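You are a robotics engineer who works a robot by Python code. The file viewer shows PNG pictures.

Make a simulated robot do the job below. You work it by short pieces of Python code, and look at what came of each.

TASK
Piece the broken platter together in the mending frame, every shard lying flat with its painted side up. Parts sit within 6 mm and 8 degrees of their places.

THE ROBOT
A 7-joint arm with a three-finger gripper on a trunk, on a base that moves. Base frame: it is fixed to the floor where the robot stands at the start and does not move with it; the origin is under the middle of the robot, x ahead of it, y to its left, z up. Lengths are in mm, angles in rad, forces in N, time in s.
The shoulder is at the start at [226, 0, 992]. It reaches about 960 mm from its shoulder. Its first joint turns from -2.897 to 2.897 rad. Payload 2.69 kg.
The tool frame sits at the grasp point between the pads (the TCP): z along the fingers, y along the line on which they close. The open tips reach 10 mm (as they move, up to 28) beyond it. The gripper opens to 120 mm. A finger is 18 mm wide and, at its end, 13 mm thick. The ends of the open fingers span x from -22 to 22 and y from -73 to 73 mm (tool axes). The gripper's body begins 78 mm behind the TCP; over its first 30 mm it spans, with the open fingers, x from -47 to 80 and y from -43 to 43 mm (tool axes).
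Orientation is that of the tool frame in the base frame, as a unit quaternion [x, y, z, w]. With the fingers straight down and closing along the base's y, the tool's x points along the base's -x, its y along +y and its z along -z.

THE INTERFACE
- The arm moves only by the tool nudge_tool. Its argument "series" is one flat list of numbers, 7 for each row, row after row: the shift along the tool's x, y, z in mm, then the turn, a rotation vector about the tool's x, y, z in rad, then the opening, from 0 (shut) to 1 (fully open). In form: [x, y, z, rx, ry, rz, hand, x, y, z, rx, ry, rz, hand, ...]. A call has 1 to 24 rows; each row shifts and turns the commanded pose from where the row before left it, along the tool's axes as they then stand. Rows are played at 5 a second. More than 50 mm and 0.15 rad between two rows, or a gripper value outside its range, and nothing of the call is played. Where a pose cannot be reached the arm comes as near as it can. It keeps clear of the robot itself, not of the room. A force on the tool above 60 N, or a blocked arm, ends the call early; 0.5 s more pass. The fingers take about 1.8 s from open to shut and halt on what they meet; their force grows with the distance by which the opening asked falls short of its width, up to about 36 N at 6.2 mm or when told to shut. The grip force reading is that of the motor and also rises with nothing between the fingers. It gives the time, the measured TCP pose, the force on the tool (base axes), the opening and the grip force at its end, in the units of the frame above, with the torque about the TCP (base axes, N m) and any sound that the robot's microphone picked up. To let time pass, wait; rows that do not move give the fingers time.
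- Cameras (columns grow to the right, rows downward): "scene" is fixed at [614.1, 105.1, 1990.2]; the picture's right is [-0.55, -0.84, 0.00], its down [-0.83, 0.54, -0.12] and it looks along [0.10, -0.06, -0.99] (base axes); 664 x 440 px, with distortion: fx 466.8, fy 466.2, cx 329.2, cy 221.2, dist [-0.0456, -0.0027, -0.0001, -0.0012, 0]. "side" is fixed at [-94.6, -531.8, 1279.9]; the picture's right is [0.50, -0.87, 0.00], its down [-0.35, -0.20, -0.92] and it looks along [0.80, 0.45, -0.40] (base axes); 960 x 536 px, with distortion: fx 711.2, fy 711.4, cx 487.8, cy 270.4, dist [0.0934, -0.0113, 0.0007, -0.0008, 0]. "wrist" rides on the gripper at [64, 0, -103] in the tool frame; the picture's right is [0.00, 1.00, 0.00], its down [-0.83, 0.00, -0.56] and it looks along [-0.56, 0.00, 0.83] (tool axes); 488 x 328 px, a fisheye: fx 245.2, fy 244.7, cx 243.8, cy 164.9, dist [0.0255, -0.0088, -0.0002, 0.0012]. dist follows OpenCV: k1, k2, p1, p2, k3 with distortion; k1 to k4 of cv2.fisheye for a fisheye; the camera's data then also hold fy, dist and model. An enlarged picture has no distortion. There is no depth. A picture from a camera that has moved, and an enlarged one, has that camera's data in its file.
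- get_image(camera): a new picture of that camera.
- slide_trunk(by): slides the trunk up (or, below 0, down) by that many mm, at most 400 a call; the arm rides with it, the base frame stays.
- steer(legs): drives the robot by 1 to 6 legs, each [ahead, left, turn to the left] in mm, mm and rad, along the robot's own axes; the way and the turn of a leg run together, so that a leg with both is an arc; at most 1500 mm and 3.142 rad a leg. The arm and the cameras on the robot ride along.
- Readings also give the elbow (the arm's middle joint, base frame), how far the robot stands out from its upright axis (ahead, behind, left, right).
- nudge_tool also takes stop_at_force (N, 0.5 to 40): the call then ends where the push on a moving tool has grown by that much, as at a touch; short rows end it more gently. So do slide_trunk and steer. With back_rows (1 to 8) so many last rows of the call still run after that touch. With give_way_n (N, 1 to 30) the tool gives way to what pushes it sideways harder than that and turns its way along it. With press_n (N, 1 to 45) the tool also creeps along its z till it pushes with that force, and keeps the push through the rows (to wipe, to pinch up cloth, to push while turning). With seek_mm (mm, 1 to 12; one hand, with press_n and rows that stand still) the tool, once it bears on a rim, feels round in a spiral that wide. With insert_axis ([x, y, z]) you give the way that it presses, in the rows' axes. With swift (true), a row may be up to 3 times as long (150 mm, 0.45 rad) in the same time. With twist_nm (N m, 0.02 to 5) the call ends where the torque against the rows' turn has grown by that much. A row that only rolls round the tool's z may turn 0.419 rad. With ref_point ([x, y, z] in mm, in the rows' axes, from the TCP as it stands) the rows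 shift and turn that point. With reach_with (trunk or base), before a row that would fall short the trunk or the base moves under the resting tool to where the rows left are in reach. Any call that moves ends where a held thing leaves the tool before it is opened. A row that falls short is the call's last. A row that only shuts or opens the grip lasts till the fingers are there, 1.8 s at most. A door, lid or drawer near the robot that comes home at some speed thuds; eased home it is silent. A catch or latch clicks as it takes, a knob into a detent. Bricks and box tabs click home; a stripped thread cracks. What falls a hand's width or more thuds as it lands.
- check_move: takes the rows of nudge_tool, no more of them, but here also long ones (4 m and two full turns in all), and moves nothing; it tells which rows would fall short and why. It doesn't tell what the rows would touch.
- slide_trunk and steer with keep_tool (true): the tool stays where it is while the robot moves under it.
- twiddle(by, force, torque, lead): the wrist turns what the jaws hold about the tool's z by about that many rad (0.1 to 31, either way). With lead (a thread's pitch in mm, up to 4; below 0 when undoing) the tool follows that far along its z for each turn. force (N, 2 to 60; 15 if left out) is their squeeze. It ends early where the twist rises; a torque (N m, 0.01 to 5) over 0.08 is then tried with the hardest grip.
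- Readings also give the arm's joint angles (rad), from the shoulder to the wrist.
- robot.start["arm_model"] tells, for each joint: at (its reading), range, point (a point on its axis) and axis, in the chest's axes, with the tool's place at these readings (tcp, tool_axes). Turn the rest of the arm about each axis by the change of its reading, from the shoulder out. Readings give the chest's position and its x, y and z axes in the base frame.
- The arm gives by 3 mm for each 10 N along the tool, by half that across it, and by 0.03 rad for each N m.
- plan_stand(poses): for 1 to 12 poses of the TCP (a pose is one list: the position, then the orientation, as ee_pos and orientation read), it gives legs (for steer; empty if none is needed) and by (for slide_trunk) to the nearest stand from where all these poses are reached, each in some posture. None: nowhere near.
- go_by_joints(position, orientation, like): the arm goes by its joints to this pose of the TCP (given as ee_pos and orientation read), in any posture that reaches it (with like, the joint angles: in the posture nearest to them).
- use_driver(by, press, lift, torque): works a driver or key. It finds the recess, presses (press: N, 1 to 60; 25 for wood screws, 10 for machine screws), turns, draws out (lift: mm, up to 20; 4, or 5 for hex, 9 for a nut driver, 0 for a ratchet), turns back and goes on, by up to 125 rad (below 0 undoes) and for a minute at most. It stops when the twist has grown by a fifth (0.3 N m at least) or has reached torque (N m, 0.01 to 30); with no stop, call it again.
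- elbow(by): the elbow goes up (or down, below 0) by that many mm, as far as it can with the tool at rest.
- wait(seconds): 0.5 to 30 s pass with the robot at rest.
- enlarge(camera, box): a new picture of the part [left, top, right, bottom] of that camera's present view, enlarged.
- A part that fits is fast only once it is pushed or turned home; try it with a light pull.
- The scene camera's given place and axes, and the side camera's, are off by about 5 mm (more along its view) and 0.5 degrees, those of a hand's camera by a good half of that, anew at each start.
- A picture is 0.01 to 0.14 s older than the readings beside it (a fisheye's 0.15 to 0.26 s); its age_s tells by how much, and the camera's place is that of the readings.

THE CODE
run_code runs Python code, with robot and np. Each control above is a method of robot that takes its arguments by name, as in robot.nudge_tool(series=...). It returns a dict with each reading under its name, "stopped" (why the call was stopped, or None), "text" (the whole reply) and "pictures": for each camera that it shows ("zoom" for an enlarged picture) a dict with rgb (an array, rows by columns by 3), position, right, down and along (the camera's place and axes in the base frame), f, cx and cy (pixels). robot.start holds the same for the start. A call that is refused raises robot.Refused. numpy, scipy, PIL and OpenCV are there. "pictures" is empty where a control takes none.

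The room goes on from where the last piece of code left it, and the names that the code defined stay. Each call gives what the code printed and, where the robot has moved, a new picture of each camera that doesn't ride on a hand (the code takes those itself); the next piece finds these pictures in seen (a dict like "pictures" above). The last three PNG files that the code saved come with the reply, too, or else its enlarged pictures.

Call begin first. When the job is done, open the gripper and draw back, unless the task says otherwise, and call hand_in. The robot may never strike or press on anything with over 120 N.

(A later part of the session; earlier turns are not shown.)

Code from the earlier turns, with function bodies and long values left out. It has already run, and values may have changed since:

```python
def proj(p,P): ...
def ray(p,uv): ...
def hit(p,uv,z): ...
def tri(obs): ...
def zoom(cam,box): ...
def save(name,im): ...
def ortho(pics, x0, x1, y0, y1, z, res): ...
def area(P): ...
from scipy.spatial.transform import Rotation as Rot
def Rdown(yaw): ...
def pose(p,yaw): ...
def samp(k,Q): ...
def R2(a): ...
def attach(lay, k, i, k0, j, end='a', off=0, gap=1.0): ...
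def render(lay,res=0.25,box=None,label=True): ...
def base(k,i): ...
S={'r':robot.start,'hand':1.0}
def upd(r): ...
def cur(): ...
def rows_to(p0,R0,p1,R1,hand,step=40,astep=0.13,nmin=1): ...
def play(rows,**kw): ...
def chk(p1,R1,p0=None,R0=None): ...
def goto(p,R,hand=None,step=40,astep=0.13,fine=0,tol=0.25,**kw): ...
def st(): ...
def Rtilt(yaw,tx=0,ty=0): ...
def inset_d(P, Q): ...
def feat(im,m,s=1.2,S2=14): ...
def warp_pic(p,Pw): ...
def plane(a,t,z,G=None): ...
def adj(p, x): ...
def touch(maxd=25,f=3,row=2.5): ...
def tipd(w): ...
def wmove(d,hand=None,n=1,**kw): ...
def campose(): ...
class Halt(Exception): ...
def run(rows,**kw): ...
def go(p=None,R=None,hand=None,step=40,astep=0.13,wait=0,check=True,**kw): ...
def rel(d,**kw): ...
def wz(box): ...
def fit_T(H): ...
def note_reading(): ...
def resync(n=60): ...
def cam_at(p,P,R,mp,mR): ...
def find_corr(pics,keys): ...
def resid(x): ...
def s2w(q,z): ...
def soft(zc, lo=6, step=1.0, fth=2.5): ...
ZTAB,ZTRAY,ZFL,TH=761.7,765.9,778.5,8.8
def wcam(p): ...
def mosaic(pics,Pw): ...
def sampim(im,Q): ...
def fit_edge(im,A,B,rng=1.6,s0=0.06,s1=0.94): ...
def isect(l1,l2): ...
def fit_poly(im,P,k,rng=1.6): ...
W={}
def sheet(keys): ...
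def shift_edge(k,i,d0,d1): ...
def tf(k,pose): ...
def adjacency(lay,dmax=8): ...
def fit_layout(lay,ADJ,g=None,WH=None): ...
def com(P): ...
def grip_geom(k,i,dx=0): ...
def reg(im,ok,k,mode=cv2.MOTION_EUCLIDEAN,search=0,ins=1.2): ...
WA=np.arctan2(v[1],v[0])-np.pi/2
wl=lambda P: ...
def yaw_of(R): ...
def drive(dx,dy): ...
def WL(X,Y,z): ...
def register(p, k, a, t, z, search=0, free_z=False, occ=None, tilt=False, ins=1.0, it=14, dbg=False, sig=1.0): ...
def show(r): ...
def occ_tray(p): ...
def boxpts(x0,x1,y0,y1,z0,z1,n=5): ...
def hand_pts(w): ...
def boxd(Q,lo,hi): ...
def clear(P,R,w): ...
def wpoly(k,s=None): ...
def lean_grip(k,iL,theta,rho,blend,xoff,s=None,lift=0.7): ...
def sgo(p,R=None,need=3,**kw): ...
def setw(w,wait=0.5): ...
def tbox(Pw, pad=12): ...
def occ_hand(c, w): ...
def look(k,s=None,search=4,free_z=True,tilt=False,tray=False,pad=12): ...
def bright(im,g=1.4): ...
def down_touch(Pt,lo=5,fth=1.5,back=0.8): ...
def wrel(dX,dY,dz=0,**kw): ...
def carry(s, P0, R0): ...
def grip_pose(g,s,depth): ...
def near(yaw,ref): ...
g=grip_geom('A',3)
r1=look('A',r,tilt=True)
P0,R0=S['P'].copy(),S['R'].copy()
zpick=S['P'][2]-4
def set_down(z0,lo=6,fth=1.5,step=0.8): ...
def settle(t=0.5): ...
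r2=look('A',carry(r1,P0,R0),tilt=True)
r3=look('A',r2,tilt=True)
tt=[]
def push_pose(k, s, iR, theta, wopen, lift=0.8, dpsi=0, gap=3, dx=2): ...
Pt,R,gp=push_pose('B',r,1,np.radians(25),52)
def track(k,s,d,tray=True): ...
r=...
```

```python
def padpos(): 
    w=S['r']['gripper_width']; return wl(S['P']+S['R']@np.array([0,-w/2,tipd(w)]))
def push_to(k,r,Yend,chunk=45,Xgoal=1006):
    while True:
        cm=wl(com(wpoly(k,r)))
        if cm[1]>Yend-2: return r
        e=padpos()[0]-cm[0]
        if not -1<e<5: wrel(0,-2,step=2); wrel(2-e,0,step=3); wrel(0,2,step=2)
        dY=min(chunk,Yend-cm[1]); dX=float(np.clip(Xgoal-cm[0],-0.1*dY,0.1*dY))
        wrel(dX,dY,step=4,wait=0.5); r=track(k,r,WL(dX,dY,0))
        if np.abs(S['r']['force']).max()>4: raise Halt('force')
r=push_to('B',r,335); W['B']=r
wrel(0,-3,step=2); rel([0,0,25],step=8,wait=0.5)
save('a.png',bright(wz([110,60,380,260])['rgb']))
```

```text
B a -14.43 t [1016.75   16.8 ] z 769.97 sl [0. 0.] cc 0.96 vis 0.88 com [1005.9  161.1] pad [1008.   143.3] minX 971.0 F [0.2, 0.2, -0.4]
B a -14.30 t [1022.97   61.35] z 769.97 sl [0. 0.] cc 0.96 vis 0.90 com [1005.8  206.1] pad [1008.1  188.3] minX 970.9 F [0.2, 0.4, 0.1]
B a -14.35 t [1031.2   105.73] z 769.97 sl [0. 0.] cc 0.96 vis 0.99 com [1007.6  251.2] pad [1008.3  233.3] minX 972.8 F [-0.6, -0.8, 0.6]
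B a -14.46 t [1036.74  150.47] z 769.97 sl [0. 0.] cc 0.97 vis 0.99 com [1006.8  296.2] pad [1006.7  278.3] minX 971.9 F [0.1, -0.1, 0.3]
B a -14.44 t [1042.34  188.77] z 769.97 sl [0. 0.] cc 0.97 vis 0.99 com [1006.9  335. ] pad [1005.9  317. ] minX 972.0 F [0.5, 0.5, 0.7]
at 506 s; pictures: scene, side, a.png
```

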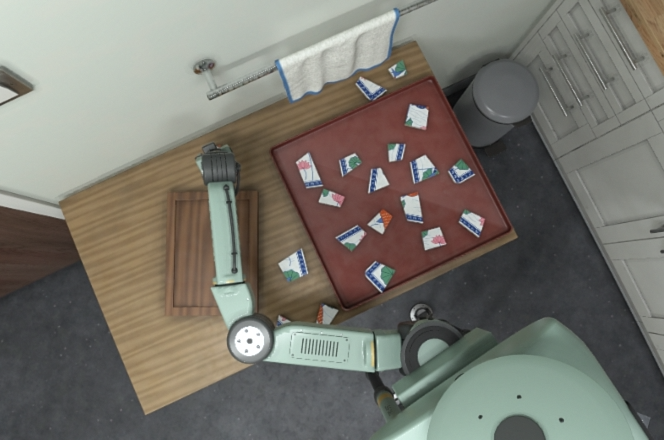

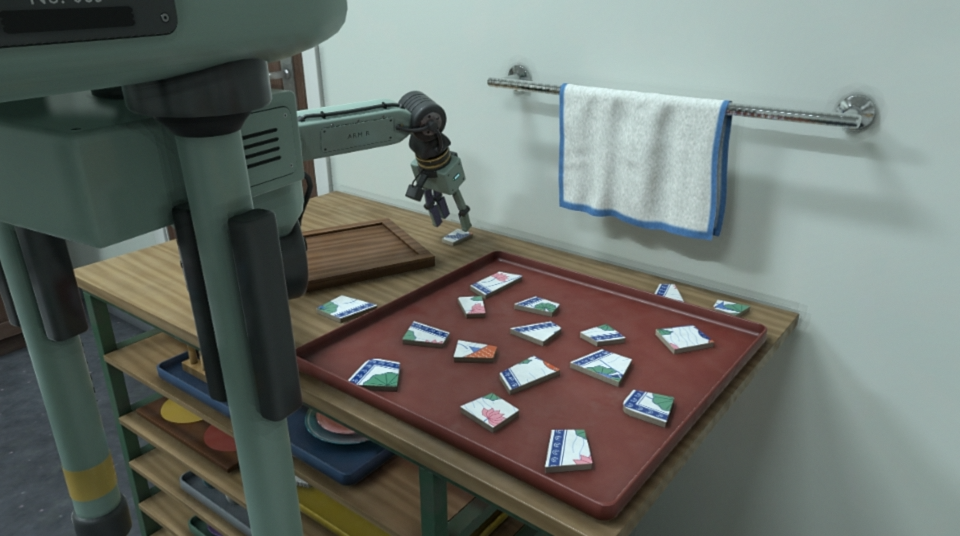

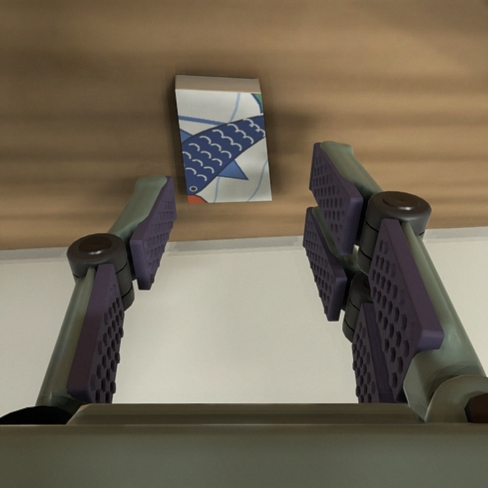

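```python
LOG=[]
def heading(p):
    # rough forearm heading for the elbow-left posture
    sh=np.array(S['r']['chest position'][:2])+[100,0]; d=np.array(p[:2])-sh; L=min(np.linalg.norm(d),722)
    return np.arctan2(d[1],d[0])-np.arccos(L/724)
def yaw_mid(p): return heading(p)+np.radians(175)
def goyaw(p,yaw,step=35,wait=0,**kw):
    # upright move, turning the way that keeps joint 7 in range
    p=np.array(p,float); y0=near(yaw_of(S['R']),yaw_mid(S['P'])); y1=near(yaw,yaw_mid(p)); n=max(1,int(np.ceil(abs(y1-y0)/2.0))); p0=S['P'].copy()
    for j in range(1,n+1): go(p0+(p-p0)*j/n,Rdown(y0+(y1-y0)*j/n),step=step,wait=wait if j==n else 0,**kw)
def yaw_margin(p,yaw): return 172-abs(np.degrees(near(yaw,yaw_mid(p))-yaw_mid(p)))
def pick(k,i,depth=5,sq=4.5,dx=0,op=10,touch=True,search=6):
    g=grip_geom(k,i,dx); r=W[k]; Pg,yw=grip_pose(g,r,depth)
    if abs(S['r']['gripper_width']-g['w']-op)>1: setw(g['w']+op,0)
    go(Pg+[0,0,16],Rdown(yw),step=15,wait=0.7); r=look(k,r,search=search)
    if r is None or r['cc']<0.8: raise Halt('lost '+k+str(show(r)))
    Pg,yw=grip_pose(g,r,TH); Pg[2]-=ZB; go([Pg[0],Pg[1],Pg[2]+13],Rdown(yw),step=8,wait=0.6); r=look(k,r,search=0); W[k]=r
    Pg,yw=grip_pose(g,r,TH); Pg[2]-=ZB; dz=tipd(g['w']+op)-tipd(g['w']-1); go([Pg[0],Pg[1],S['P'][2]],Rdown(yw))
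    if touch:
        e,f=down_touch(Pg+[0,0,dz],back=TH-depth-dz); LOG.append((k,'touch-vision',round(e-ZB,2)))
        if e>2.2: raise Halt('early touch %s'%e)
    else: go(Pg+[0,0,TH-depth],step=4,wait=0.5); e=None
    setw(g['w']-sq,0.7); P0,R0=S['P'].copy(),S['R'].copy(); zp=P0[2]; r1=look(k,r,search=3,tilt=True)
    print(k,'touch',e,'w',round(g['w'],1),S['r']['gripper_width'],'grip',S['r']['grasp_force'],'F',S['r']['force'],'|',show(r),'|',show(r1))
    rel([0,0,4],step=2,wait=0.6); s=carry(r1,P0,R0); r2=look(k,s,search=0,tilt=True); print('  lifted: slip',np.round(r2['t']-s['t'],2),round(r2['z']-s['z'],2),np.round(r2['sl'],3),'grip',S['r']['grasp_force'])
    S['held']=dict(k=k,g=g,s=r2,P=S['P'].copy(),R=S['R'].copy(),zp=zp,depth=depth)
    if abs(r2['z']-s['z'])>1 or S['r']['grasp_force']<8: raise Halt('poor grip')
def held(): h=S['held']; return carry(h['s'],h['P'],h['R'])
def pdist(P,Q):
    def sep(P,Q):
        e=np.roll(P,-1,0)-P; n=np.stack([e[:,1],-e[:,0]],1); n/=np.linalg.norm(n,axis=1)[:,None]
        return ((Q@n.T-(P*n).sum(1)).min(0)).max()
    return max(sep(P,Q),sep(Q,P))
def park(xy,dz,yaw=None,up=40):
    h=S['held']; k=h['k']; yaw=yaw_of(S['R']) if yaw is None else yaw
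    goyaw([xy[0],xy[1],S['P'][2]],yaw,step=25); print(set_down(h['zp']+dz+3),h['zp']+dz)
    setw(h['g']['w']+6,0.6); r=look(k,held(),search=3); W[k]=r; print(k,show(r)); rel([0,0,up],step=10); S['held']=None
ZB=1.2
W['J']=dict(a=0.,t=W['J']['t']+[0,-52],z=774.7)
g=grip_geom('B',3); Pg,yw=grip_pose(g,W['B'],6); sgo(Pg+[0,0,25],Rdown(yw),step=10)
pick('B',3,depth=6)
wrel(-70,0,40,step=8)
s=held(); tgt=WL(912,35,0)[:2]; Pn=wpoly('B',s)+tgt-S['P'][:2]; print({k:round(pdist(Pn,wpoly(k))) for k in 'EFGHJ'},wl(Pn)[:,0].max())
```

```text
B touch -0.14827586206865817 w 37.7 37.7 grip 20.5 F [0.2, -1.1, 0.6] | a -14.30 t [1041.95  189.57] z 771.48 sl [0. 0.] cc 0.95 vis 1.00 | a -14.53 t [1041.89  189.61] z 771.25 sl [0.006 0.001] cc 0.93 vis 0.98
  lifted: slip [ 0.01 -0.  ] -0.01 [0.006 0.   ] grip 20.2
{'E': 52, 'F': 22, 'G': 181, 'H': 120, 'J': 83} 944.0470524998033
at 523 s; pictures: scene, side, 981_zoom.png, 998_zoom.png, 1002_zoom.png
```

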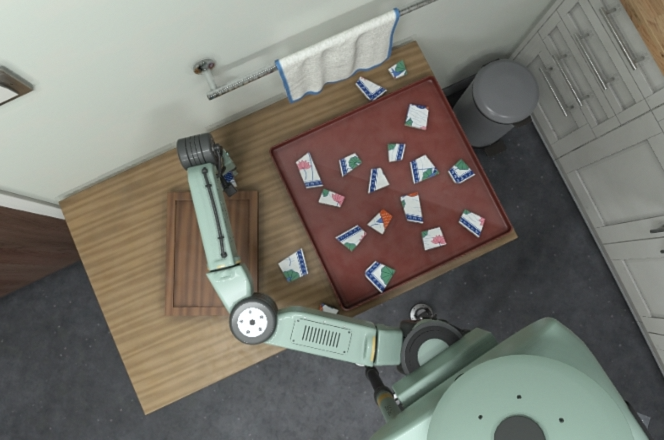

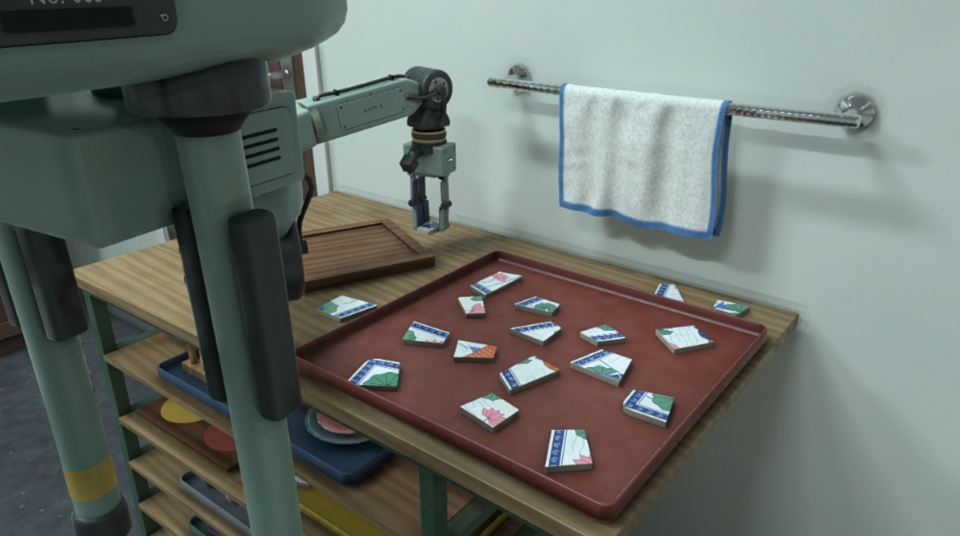

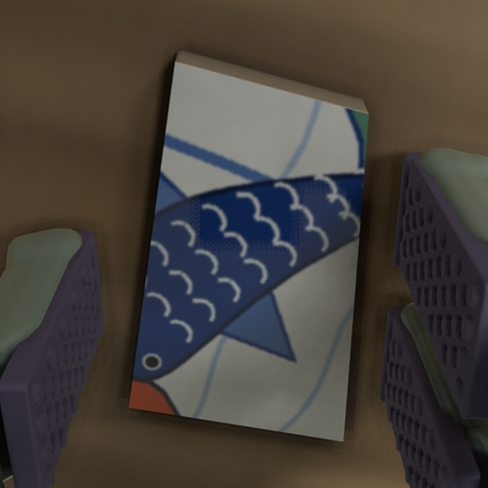

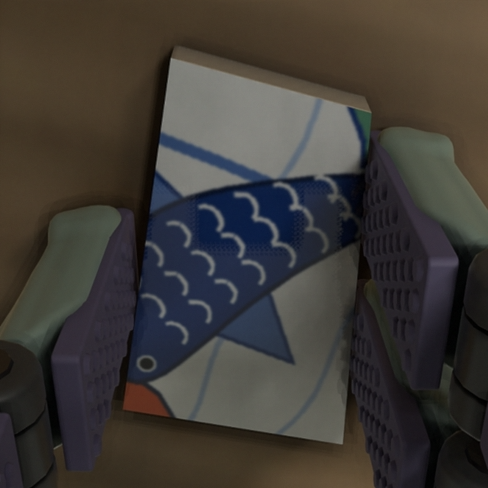

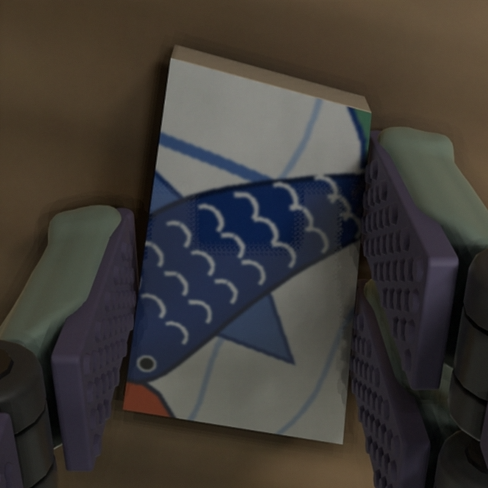

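```python
sgo(WL(908,200,S['P'][2]),step=20); park(WL(908,35,0),4.2)
Pt,R,gp=push_pose('C',W['C'],1,np.radians(27),66,dx=5); print(Pt,gp,clear(Pt,R,66),clear(Pt+[0,0,25],R,66))
setw(66); sgo(Pt+WL(-80,0,50),R,wait=0.5); sgo(Pt+[0,0,25],R,step=15,wait=0.6)
r=look('C',tray=True); print(show(r)); Pt,R,gp=push_pose('C',r,1,np.radians(27),66,dx=5); print(Pt,gp,clear(Pt,R,66))
save('a.png',bright(wz([110,60,380,260])['rgb'])); save('b.png',zoom('side',[560,120,790,330])['rgb'])
```

```text
(np.float64(797.2033631553436), array([ 0.1, -1.3,  3.3])) 796.2654321208609
B a -14.37 t [904.2  -94.14] z 776.86 sl [0. 0.] cc 0.92 vis 1.00
[ 970.6557 -261.4642  792.8191] [17.0068 13.1782 11.4766  7.648 ] [13.76   90.5992 10.0548  0.8   ] [13.76   81.2156 21.1129 25.8   ]
a 0.10 t [ 982.01 -260.48] z 769.65 sl [0. 0.] cc 0.97 vis 0.92
[ 970.1418 -260.5647  792.8191] [16.9796 13.1239 11.4102  7.5545] [14.396  91.1663  9.4622  0.8   ]
at 542 s; pictures: scene, side, a.png, b.png
```

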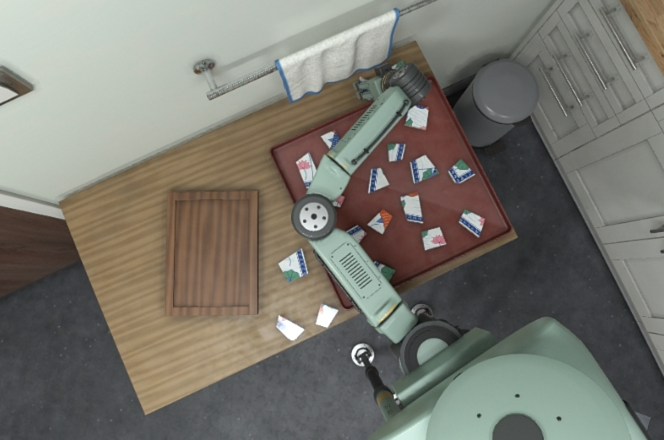

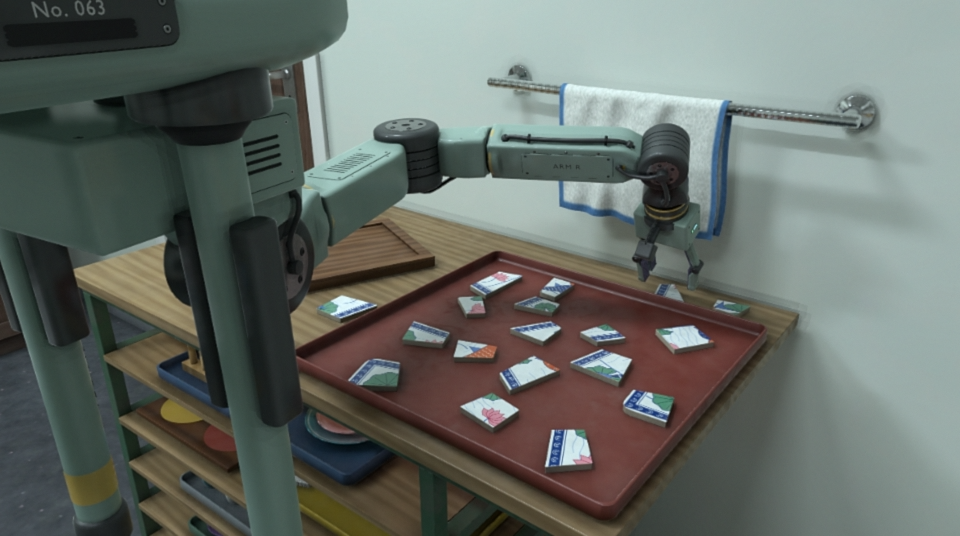

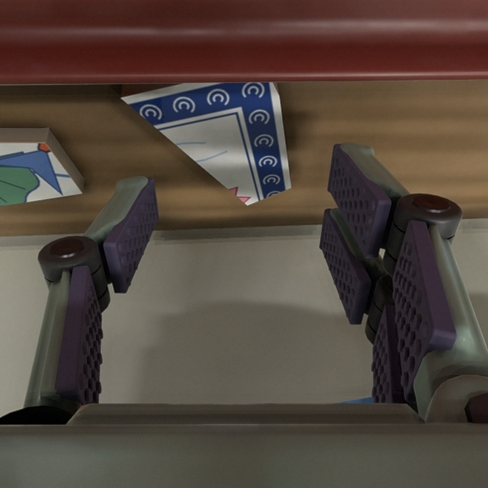

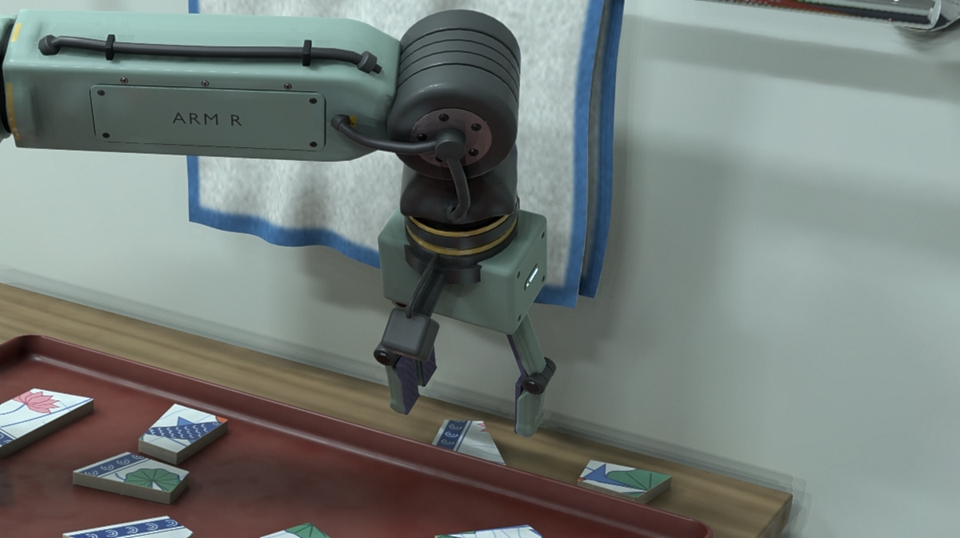

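```python
print(down_touch(Pt-[0,0,0.8],back=1.2)); wrel(0,3,step=2)
for d in ((1,8),(1,10),(1,15),(0,20)):
    wrel(*d,step=3,wait=0.5); r=track('C',r,WL(*d,0))
    if np.abs(S['r']['force']).max()>4: break
save('a.png',bright(wz([110,60,380,260])['rgb']))
```

```text
(np.float64(-1.575862068964966), array([ 1. , -0.3,  2.1]))
C a -2.90 t [ 983.29 -254.18] z 769.65 sl [0. 0.] cc 0.93 vis 0.85 com [1005.3 -114.4] pad [1011.1 -140.2] minX 970.1 F [0.8, -0.2, 0.5]
C a -7.07 t [ 983.27 -246.95] z 769.65 sl [0. 0.] cc 0.96 vis 0.82 com [1004.2 -106.9] pad [1012.1 -130.2] minX 970.1 F [-0.1, -0.4, 0.3]
C a -12.89 t [ 984.66 -234.76] z 769.65 sl [0. 0.] cc 0.94 vis 0.80 com [1003.7  -94.2] pad [1013.1 -115.2] minX 971.5 F [0.2, 0.7, 1.2]
C a -14.33 t [ 984.33 -216.19] z 769.65 sl [0. 0.] cc 0.94 vis 0.74 com [1000.7  -75.8] pad [1013.1  -95.2] minX 968.6 F [-0.1, -0.4, -0.5]
at 559 s; pictures: scene, side, a.png
```

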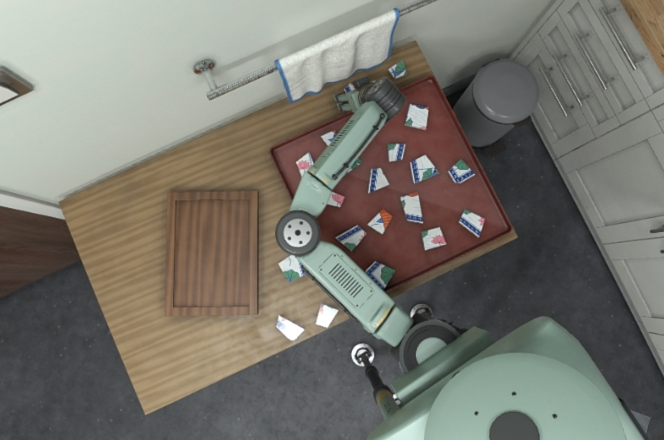

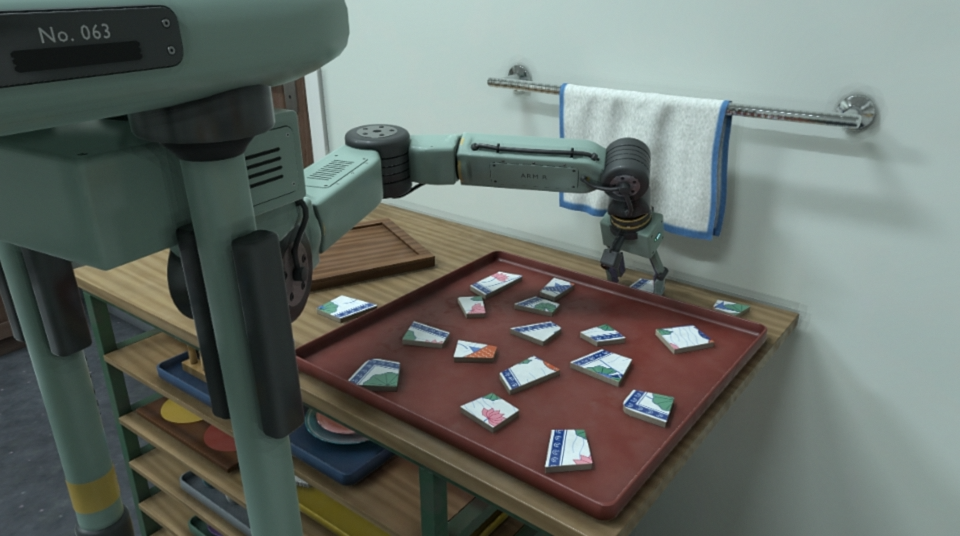

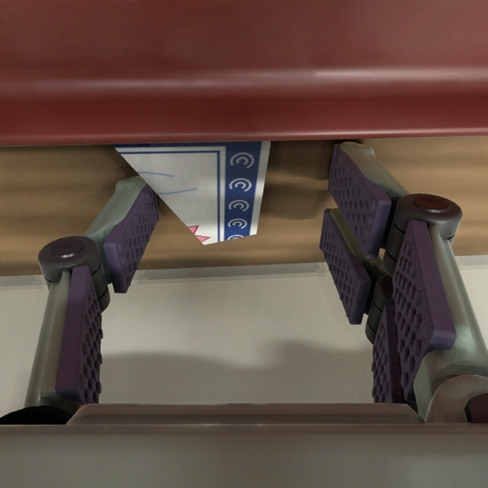

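```python
wrel(0,-5,step=2); wrel(-7.5,0,step=3,need=1.5); 
for d in ((0,8),(0,12),(1,15),(1,20),(1,25)):
    wrel(*d,step=3,wait=0.5,need=1.5); r=track('C',r,WL(*d,0))
    if np.abs(S['r']['force']).max()>3: break
save('a.png',bright(wz([110,60,380,260])['rgb']))
```

```text
C a -13.64 t [ 984.85 -209.91] z 769.65 sl [0. 0.] cc 0.96 vis 0.72 com [1000.3  -69.5] pad [1005.6  -92.2] minX 968.5 F [0.6, -0.2, 0.5]
C a -13.57 t [ 986.03 -198.1 ] z 769.65 sl [0. 0.] cc 0.96 vis 0.71 com [999.8 -57.7] pad [1005.6  -80.2] minX 967.9 F [0.1, -0.3, -0.3]
C a -13.67 t [ 988.93 -183.59] z 769.65 sl [0. 0.] cc 0.94 vis 0.73 com [1000.6  -42.9] pad [1006.6  -65.2] minX 968.8 F [-0.6, -0.5, 0.4]
C a -13.74 t [ 991.7 -164. ] z 769.65 sl [0. 0.] cc 0.94 vis 0.73 com [1000.6  -23.1] pad [1007.6  -45.2] minX 968.8 F [0.5, -0.2, 0.3]
C a -13.70 t [ 994.8  -139.85] z 769.65 sl [0. 0.] cc 0.94 vis 0.73 com [1000.2    1.2] pad [1008.6  -20.2] minX 968.4 F [-0.4, 0.6, 0.3]
at 571 s; pictures: scene, side, a.png
```

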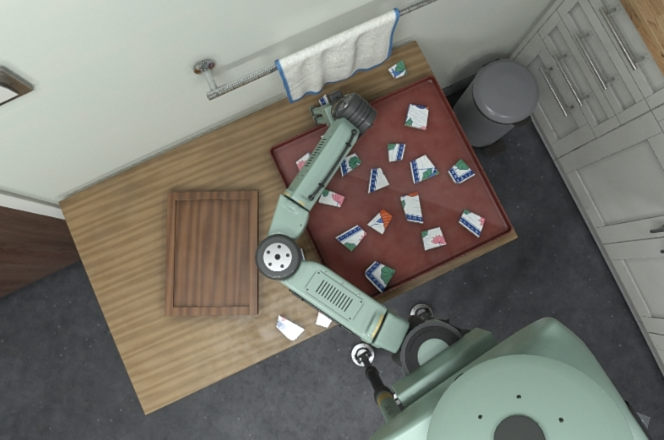

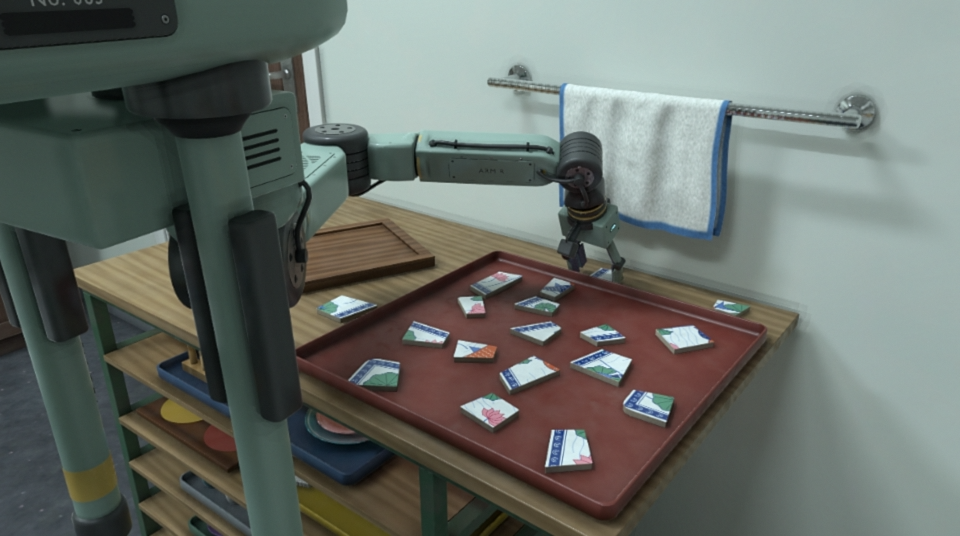

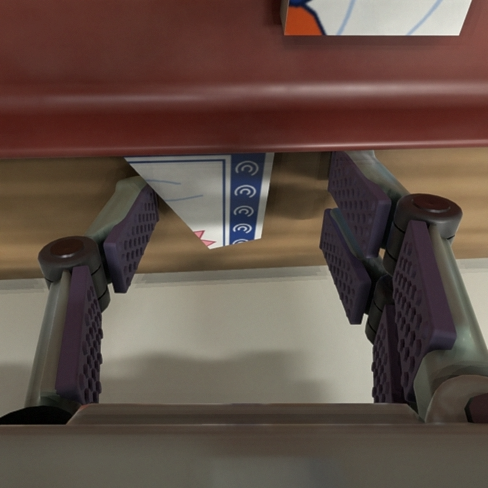

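```python
for i in range(4):
    wrel(0,50,step=4,wait=0.5,need=1.5); r=track('C',r,WL(0,50,0))
    if np.abs(S['r']['force']).max()>3: raise Halt('force')
wrel(0,35,step=4,wait=0.5,need=1.5); r=track('C',r,WL(0,35,0))
r=push_to('C',r,330,chunk=25,Xgoal=995); W['C']=r
wrel(0,-3,step=2); rel([0,0,25],step=8,wait=0.5)
for i in (1,3):
    g=grip_geom('C',i); Pg,yw=grip_pose(g,W['C'],6); print(i,Pg,np.degrees(yw),yaw_margin(Pg,yw),clear(Pg+[0,0,16],Rdown(yw),60))
save('a.png',bright(wz([110,60,380,260])['rgb']))
```

```text
C a -13.67 t [1002.48  -90.24] z 769.65 sl [0. 0.] cc 0.94 vis 0.74 com [1000.8   51.4] pad [1008.6   29.8] minX 969.0 F [0.3, 0.4, -0.2]
C a -13.67 t [1009.43  -40.94] z 769.65 sl [0. 0.] cc 0.93 vis 0.73 com [1000.7  101.2] pad [1008.6   79.8] minX 968.9 F [0.0, -0.3, 0.2]
C a -13.66 t [1016.86    8.65] z 769.65 sl [0. 0.] cc 0.94 vis 0.74 com [1001.1  151.3] pad [1008.6  129.8] minX 969.2 F [-0.2, 0.9, 0.3]
C a -13.67 t [1024.07   58.22] z 769.65 sl [0. 0.] cc 0.93 vis 0.79 com [1001.2  201.4] pad [1008.6  179.8] minX 969.3 F [0.0, 0.4, 0.7]
C a -10.32 t [1026.51   93.13] z 769.65 sl [0. 0.] cc 0.93 vis 0.98 com [998.7 236.1] pad [1008.6  214.8] minX 965.7 F [0.9, -0.1, -0.1]
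C a -19.33 t [1025.97  119.08] z 769.65 sl [0. 0.] cc 0.94 vis 0.99 com [994.3 262.4] pad [998.2 239.8] minX 959.5 F [0.4, 0.0, 0.7]
C a -29.46 t [1030.65  140.37] z 769.65 sl [0. 0.] cc 0.93 vis 0.99 com [995.9 284.9] pad [998.9 264.8] minX 956.0 F [-0.8, -0.4, -0.3]
C a -36.42 t [1034.09  164.01] z 769.65 sl [0. 0.] cc 0.96 vis 0.99 com [996.  309.4] pad [998.  289.8] minX 953.4 F [-0.2, 0.1, 0.7]
C a -36.70 t [1036.8   184.27] z 769.65 sl [0. 0.] cc 0.96 vis 0.99 com [995.8 329.8] pad [997.  310.5] minX 953.1 F [0.5, 0.7, 0.7]
1 [1035.7274  188.2795  791.2999] -8.124942533237947 -4.691185016905422 [176.9711  20.8826  83.4608  19.2379]
3 [1034.7012  182.9184  791.3175] -211.02850227381663 153.33648586335406 [172.2076  13.3304  80.4997  19.2555]
at 601 s; pictures: scene, side, a.png
```

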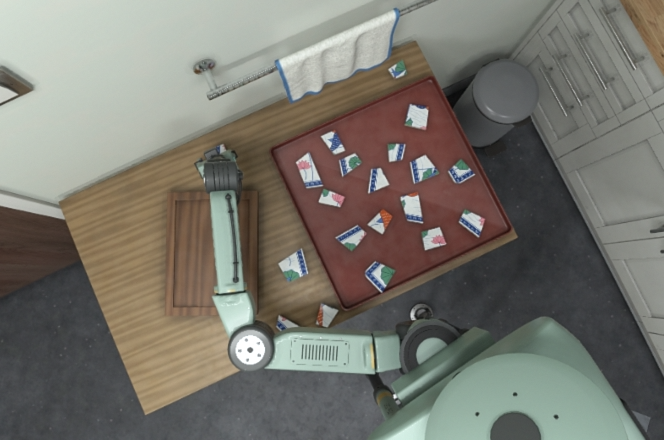

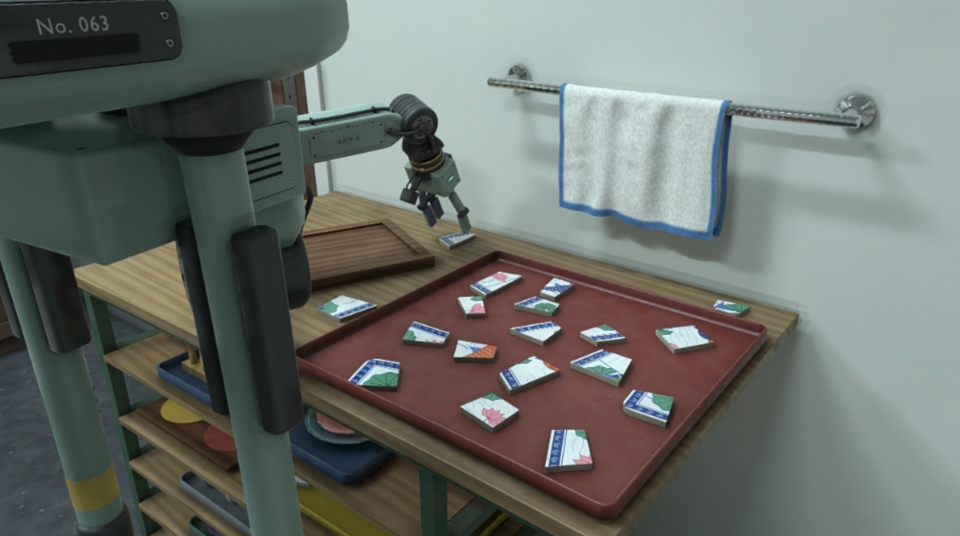

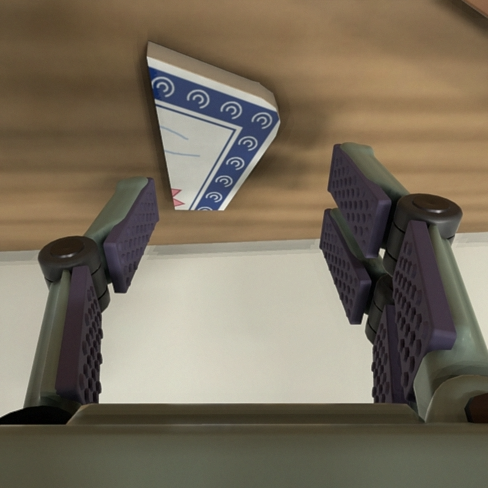

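```python
g=grip_geom('C',3); Pg,yw=grip_pose(g,W['C'],5); sgo(Pg+[0,0,25],Rdown(yw),step=10)
pick('C',3,depth=5)
settle(5); s=held(); r2=look('C',s,search=0,tilt=True); print('after 5 s',np.round(r2['t']-s['t'],2),round(r2['z']-s['z'],2),r2['sl'],S['r']['grasp_force'],S['r']['gripper_width'])
```

```text
C touch 0.09310344827611061 w 45.1 44.8 grip 19.6 F [0.2, -0.8, 0.2] | a -36.58 t [1036.51  184.26] z 769.75 sl [0. 0.] cc 0.97 vis 1.00 | a -36.93 t [1036.56  184.02] z 770.10 sl [0.001 0.01 ] cc 0.97 vis 0.98
  lifted: slip [-0.  0.] 0.0 [0.001 0.01 ] grip 19.5
after 5 s [-0.01 -0.  ] -0.0 [0.0007 0.0101] 19.6 44.8
at 621 s; pictures: scene, side, 1178_zoom.png, 1182_zoom.png, 1184_zoom.png
```

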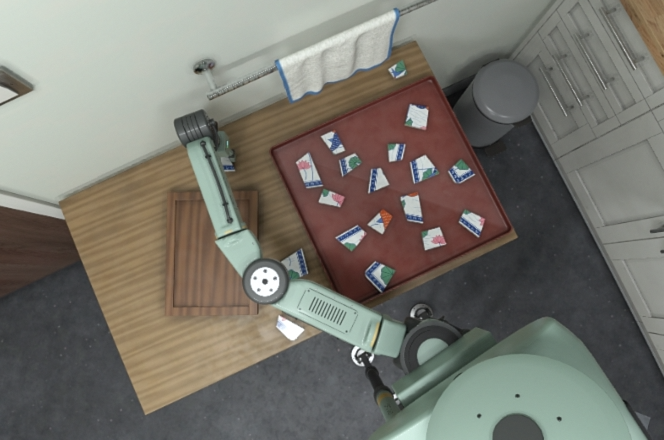

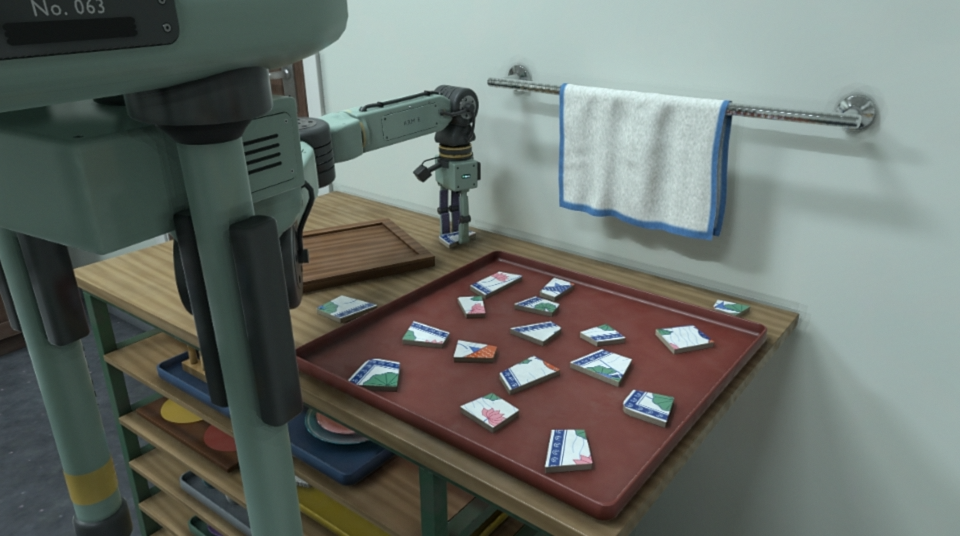

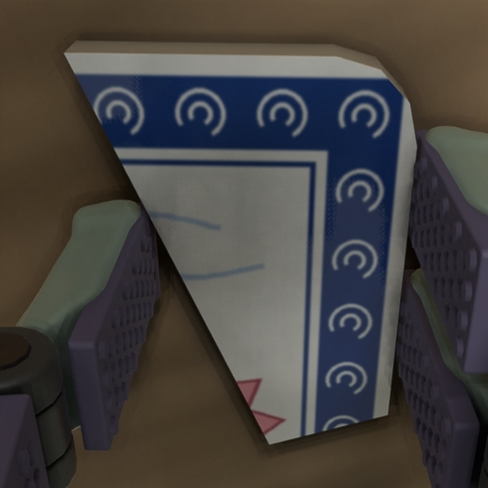

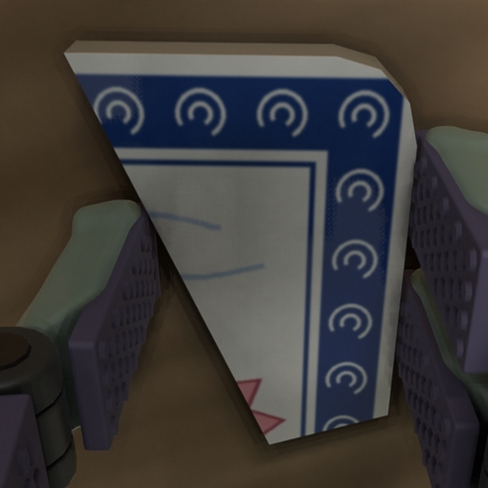

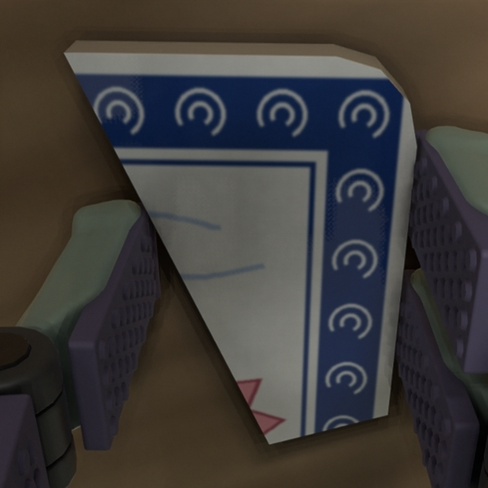

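```python
wrel(-70,0,40,step=8); sgo(WL(905,200,S['P'][2]),Rdown(np.pi+WA),step=20)
s=held(); tgt=WL(903,-60,0)[:2]; Pn=wpoly('C',s)+tgt-S['P'][:2]; d={k:round(pdist(Pn,wpoly(k))) for k in 'BFGHJ'}; print(d,wl(Pn)[:,0].max()); assert min(d.values())>12
park(WL(903,-60,0),4.2)
th=np.radians(33); dp=np.radians(-6)
Pt,R,gp=push_pose('D',W['D'],1,th,56,dpsi=dp,dx=1); print(Pt,gp,clear(Pt,R,56),clear(Pt+[0,0,25],R,56),clear(Pt+WL(0,60,0),R,56))
setw(56); sgo(Pt+WL(-90,0,50),R,wait=0.5); sgo(Pt+[0,0,20],R,step=15,wait=0.6)
r=look('D',tray=True); print(show(r)); Pt,R,gp=push_pose('D',r,1,th,56,dpsi=dp,dx=1); print(Pt,gp,clear(Pt,R,56))
save('a.png',bright(wz([110,60,380,260])['rgb'])); save('b.png',zoom('side',[600,120,830,330])['rgb'])
```

```text
{'B': 55, 'F': 34, 'G': 66, 'H': 24, 'J': 81} 944.5041789469348
(np.float64(795.4744237495822), array([0.3, 1.3, 2.8])) 795.5089065082029
C a -14.49 t [ 886.96 -185.45] z 774.24 sl [0. 0.] cc 0.95 vis 1.00
[ 967.2413 -355.7208  794.1379] [12.9461  9.4006  7.8249  6.8549] [ 23.3822 107.8668  20.1421   0.8   ] [11.8222 97.08   34.2849 25.8   ] [ 14.6299 107.8668  20.1421   0.8   ]
a -0.12 t [ 981.86 -357.87] z 769.44 sl [0. 0.] cc 0.98 vis 1.00
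[ 968.4128 -353.8087  794.1379] [12.8975  9.382   7.8196  6.7956] [ 21.2283 107.1101  20.7482   0.8   ]
at 643 s; pictures: scene, side, a.png, b.png
```

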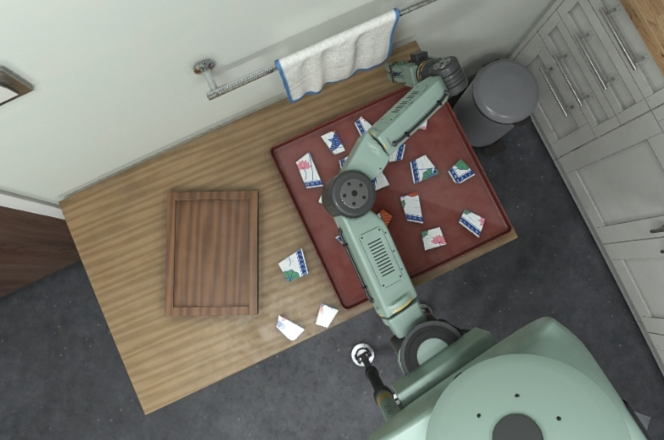

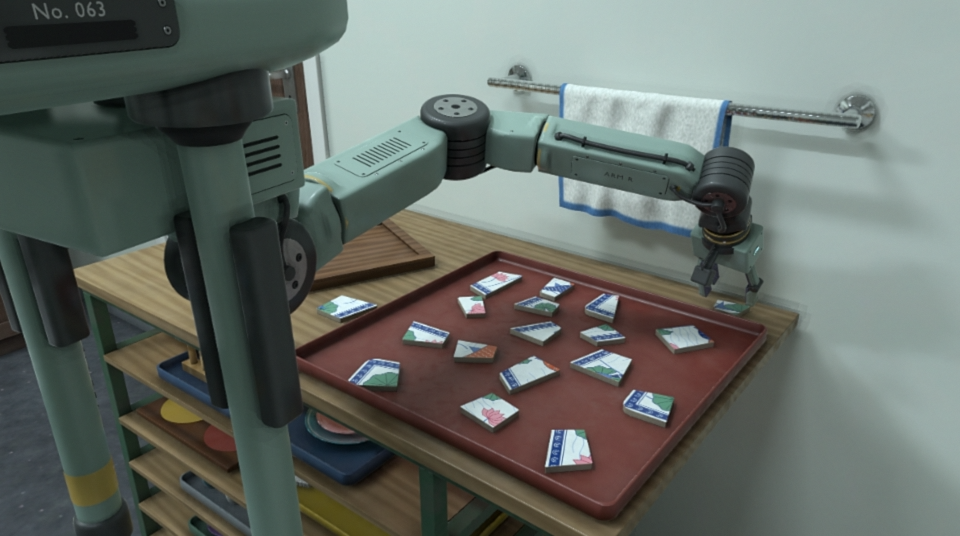

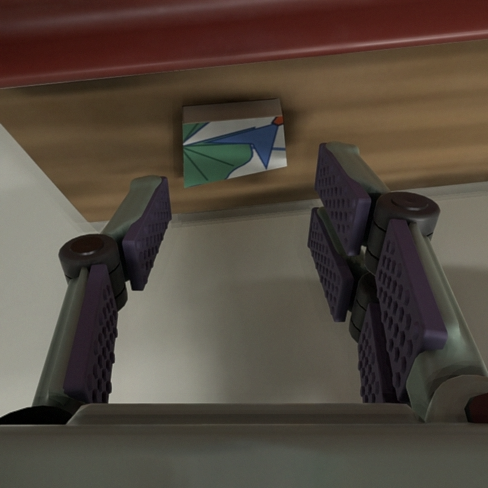

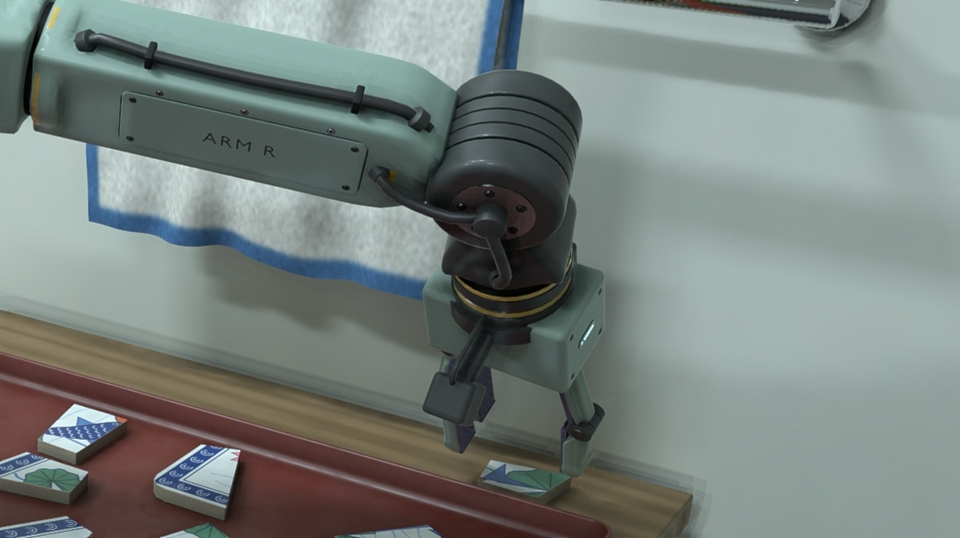

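```python
print(down_touch(Pt-[0,0,0.8],back=1.2)); wrel(0,3,step=2)
for d in ((0,10),(-1,15),(-2,25),(-3,30)):
    wrel(*d,step=3,wait=0.5); r=track('D',r,WL(*d,0))
    if np.abs(S['r']['force']).max()>3: raise Halt('force')
print(clear(S['P'],S['R'],56))
save('a.png',bright(wz([110,60,380,260])['rgb']))
```

```text
(np.float64(-2.3758620689650343), array([ 0.9, -0.7,  2.1]))
D a -0.41 t [ 982.75 -348.95] z 769.44 sl [0. 0.] cc 0.97 vis 0.98 com [1023.4 -206.6] pad [1022.3 -226.4] minX 1003.2 F [-0.6, 0.3, 0.8]
D a -3.36 t [ 986.95 -335.07] z 769.44 sl [0. 0.] cc 0.96 vis 0.98 com [1025.6 -192.4] pad [1021.3 -211.4] minX 1004.5 F [0.0, -0.5, 0.1]
D a -13.88 t [ 994.65 -313.99] z 769.44 sl [0. 0.] cc 0.96 vis 0.91 com [1030.1 -170.6] pad [1019.3 -186.4] minX 1006.5 F [0.0, 0.2, -0.1]
D a -29.87 t [1004.25 -293.92] z 769.44 sl [0. 0.] cc 0.96 vis 0.75 com [1036.6 -149.6] pad [1016.3 -156.4] minX 1010.5 F [-0.6, -0.4, 0.2]
[ 19.7409 113.2611  15.239   -1.1759]
at 664 s; pictures: scene, side, a.png
```

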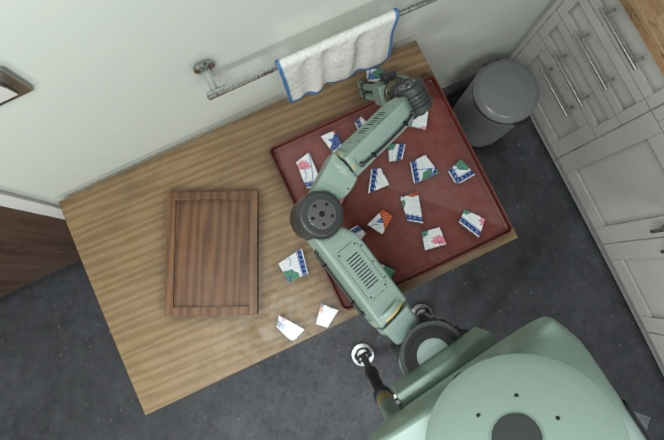

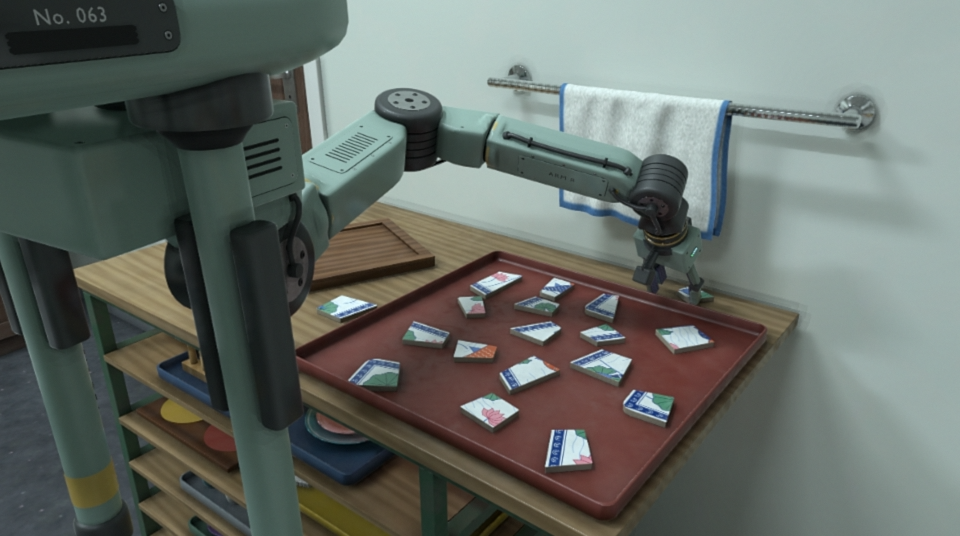

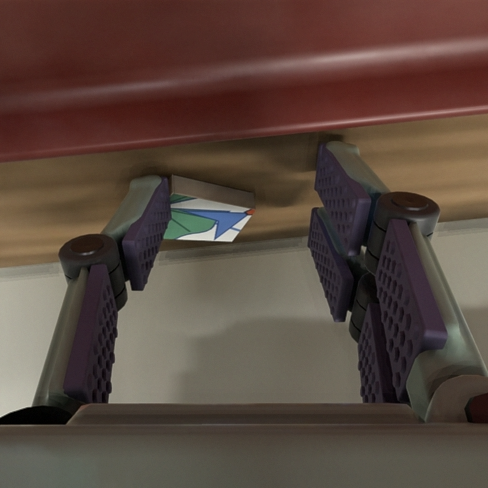

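```python
wrel(0,-4,step=2); rel([0,0,14],step=5,wait=0.6); r=look('D',r,tray=True,search=4,free_z=False); print(show(r)); P=wl(wpoly('D',r)); cm=com(P); print(cm,P-cm)
def pad_pose(X,Y,theta,dpsi,wopen,lift=0.8):
    rho=-np.arctan(13*np.sin(theta)/(wopen+6)); R=Rdown(np.pi+WA+dpsi)@Rot.from_rotvec([0,-theta,0]).as_matrix()@Rot.from_rotvec([rho,0,0]).as_matrix()
    Pt=WL(X,Y,ZTAB)-R@np.array([0,-wopen/2,tipd(wopen)]); Pt[2]+=lift-clear(Pt,R,wopen)[3]; return Pt,R
for th in (38,41,44):
    for dp in (0,8,15):
        Pt,R=pad_pose(1048,P[:,1].min()-4,np.radians(th),np.radians(dp),76); print(th,dp,np.round(clear(Pt,R,76),1),np.round(clear(Pt+[0,0,12],R,76),1),np.round(clear(Pt+WL(0,30,0),R,76),1))
```

```text
a -29.81 t [1005.73 -294.46] z 769.44 sl [0. 0.] cc 0.98 vis 0.84
[1038.1447 -149.9703] [[ -6.3462  27.2355]
 [-26.0619  -5.0238]
 [  7.4649 -32.1953]
 [ 23.778   14.9246]]
38 0 [ -0.7 107.3  31.    0.8] [ -0.7 100.8  40.2  12.8] [ -1.5 107.3  31.    0.8]
38 8 [  1.  107.3  23.5   0.8] [  1.  100.9  32.2  12.8] [ -1.5 107.3  23.5   0.8]
38 15 [  2.  105.3  16.9   0.8] [ 2.  98.9 24.9 12.8] [ -1.9 105.3  16.9   0.8]
41 0 [  5.4 120.4  24.4   0.8] [  5.4 113.9  36.4  12.8] [  4.5 120.4  24.4   0.8]
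41 8 [  7.  120.2  21.3   0.8] [  7.  113.8  30.1  12.8] [  4.4 120.2  21.3   0.8]
41 15 [  7.8 117.8  14.9   0.8] [  7.8 111.3  23.4  12.8] [  3.7 117.8  14.9   0.8]
44 0 [ 11.2 133.4  17.7   0.8] [ 11.2 127.   29.7  12.8] [ 10.4 133.4  17.7   0.8]
44 8 [ 12.8 133.1  17.7   0.8] [ 12.8 126.6  28.   12.8] [ 10.2 133.1  17.7   0.8]
44 15 [ 13.8 130.4  12.9   0.8] [ 13.8 123.7  22.   12.8] [  9.2 130.4  12.9   0.8]
at 666 s; pictures: scene, side, 1268_zoom.png
```

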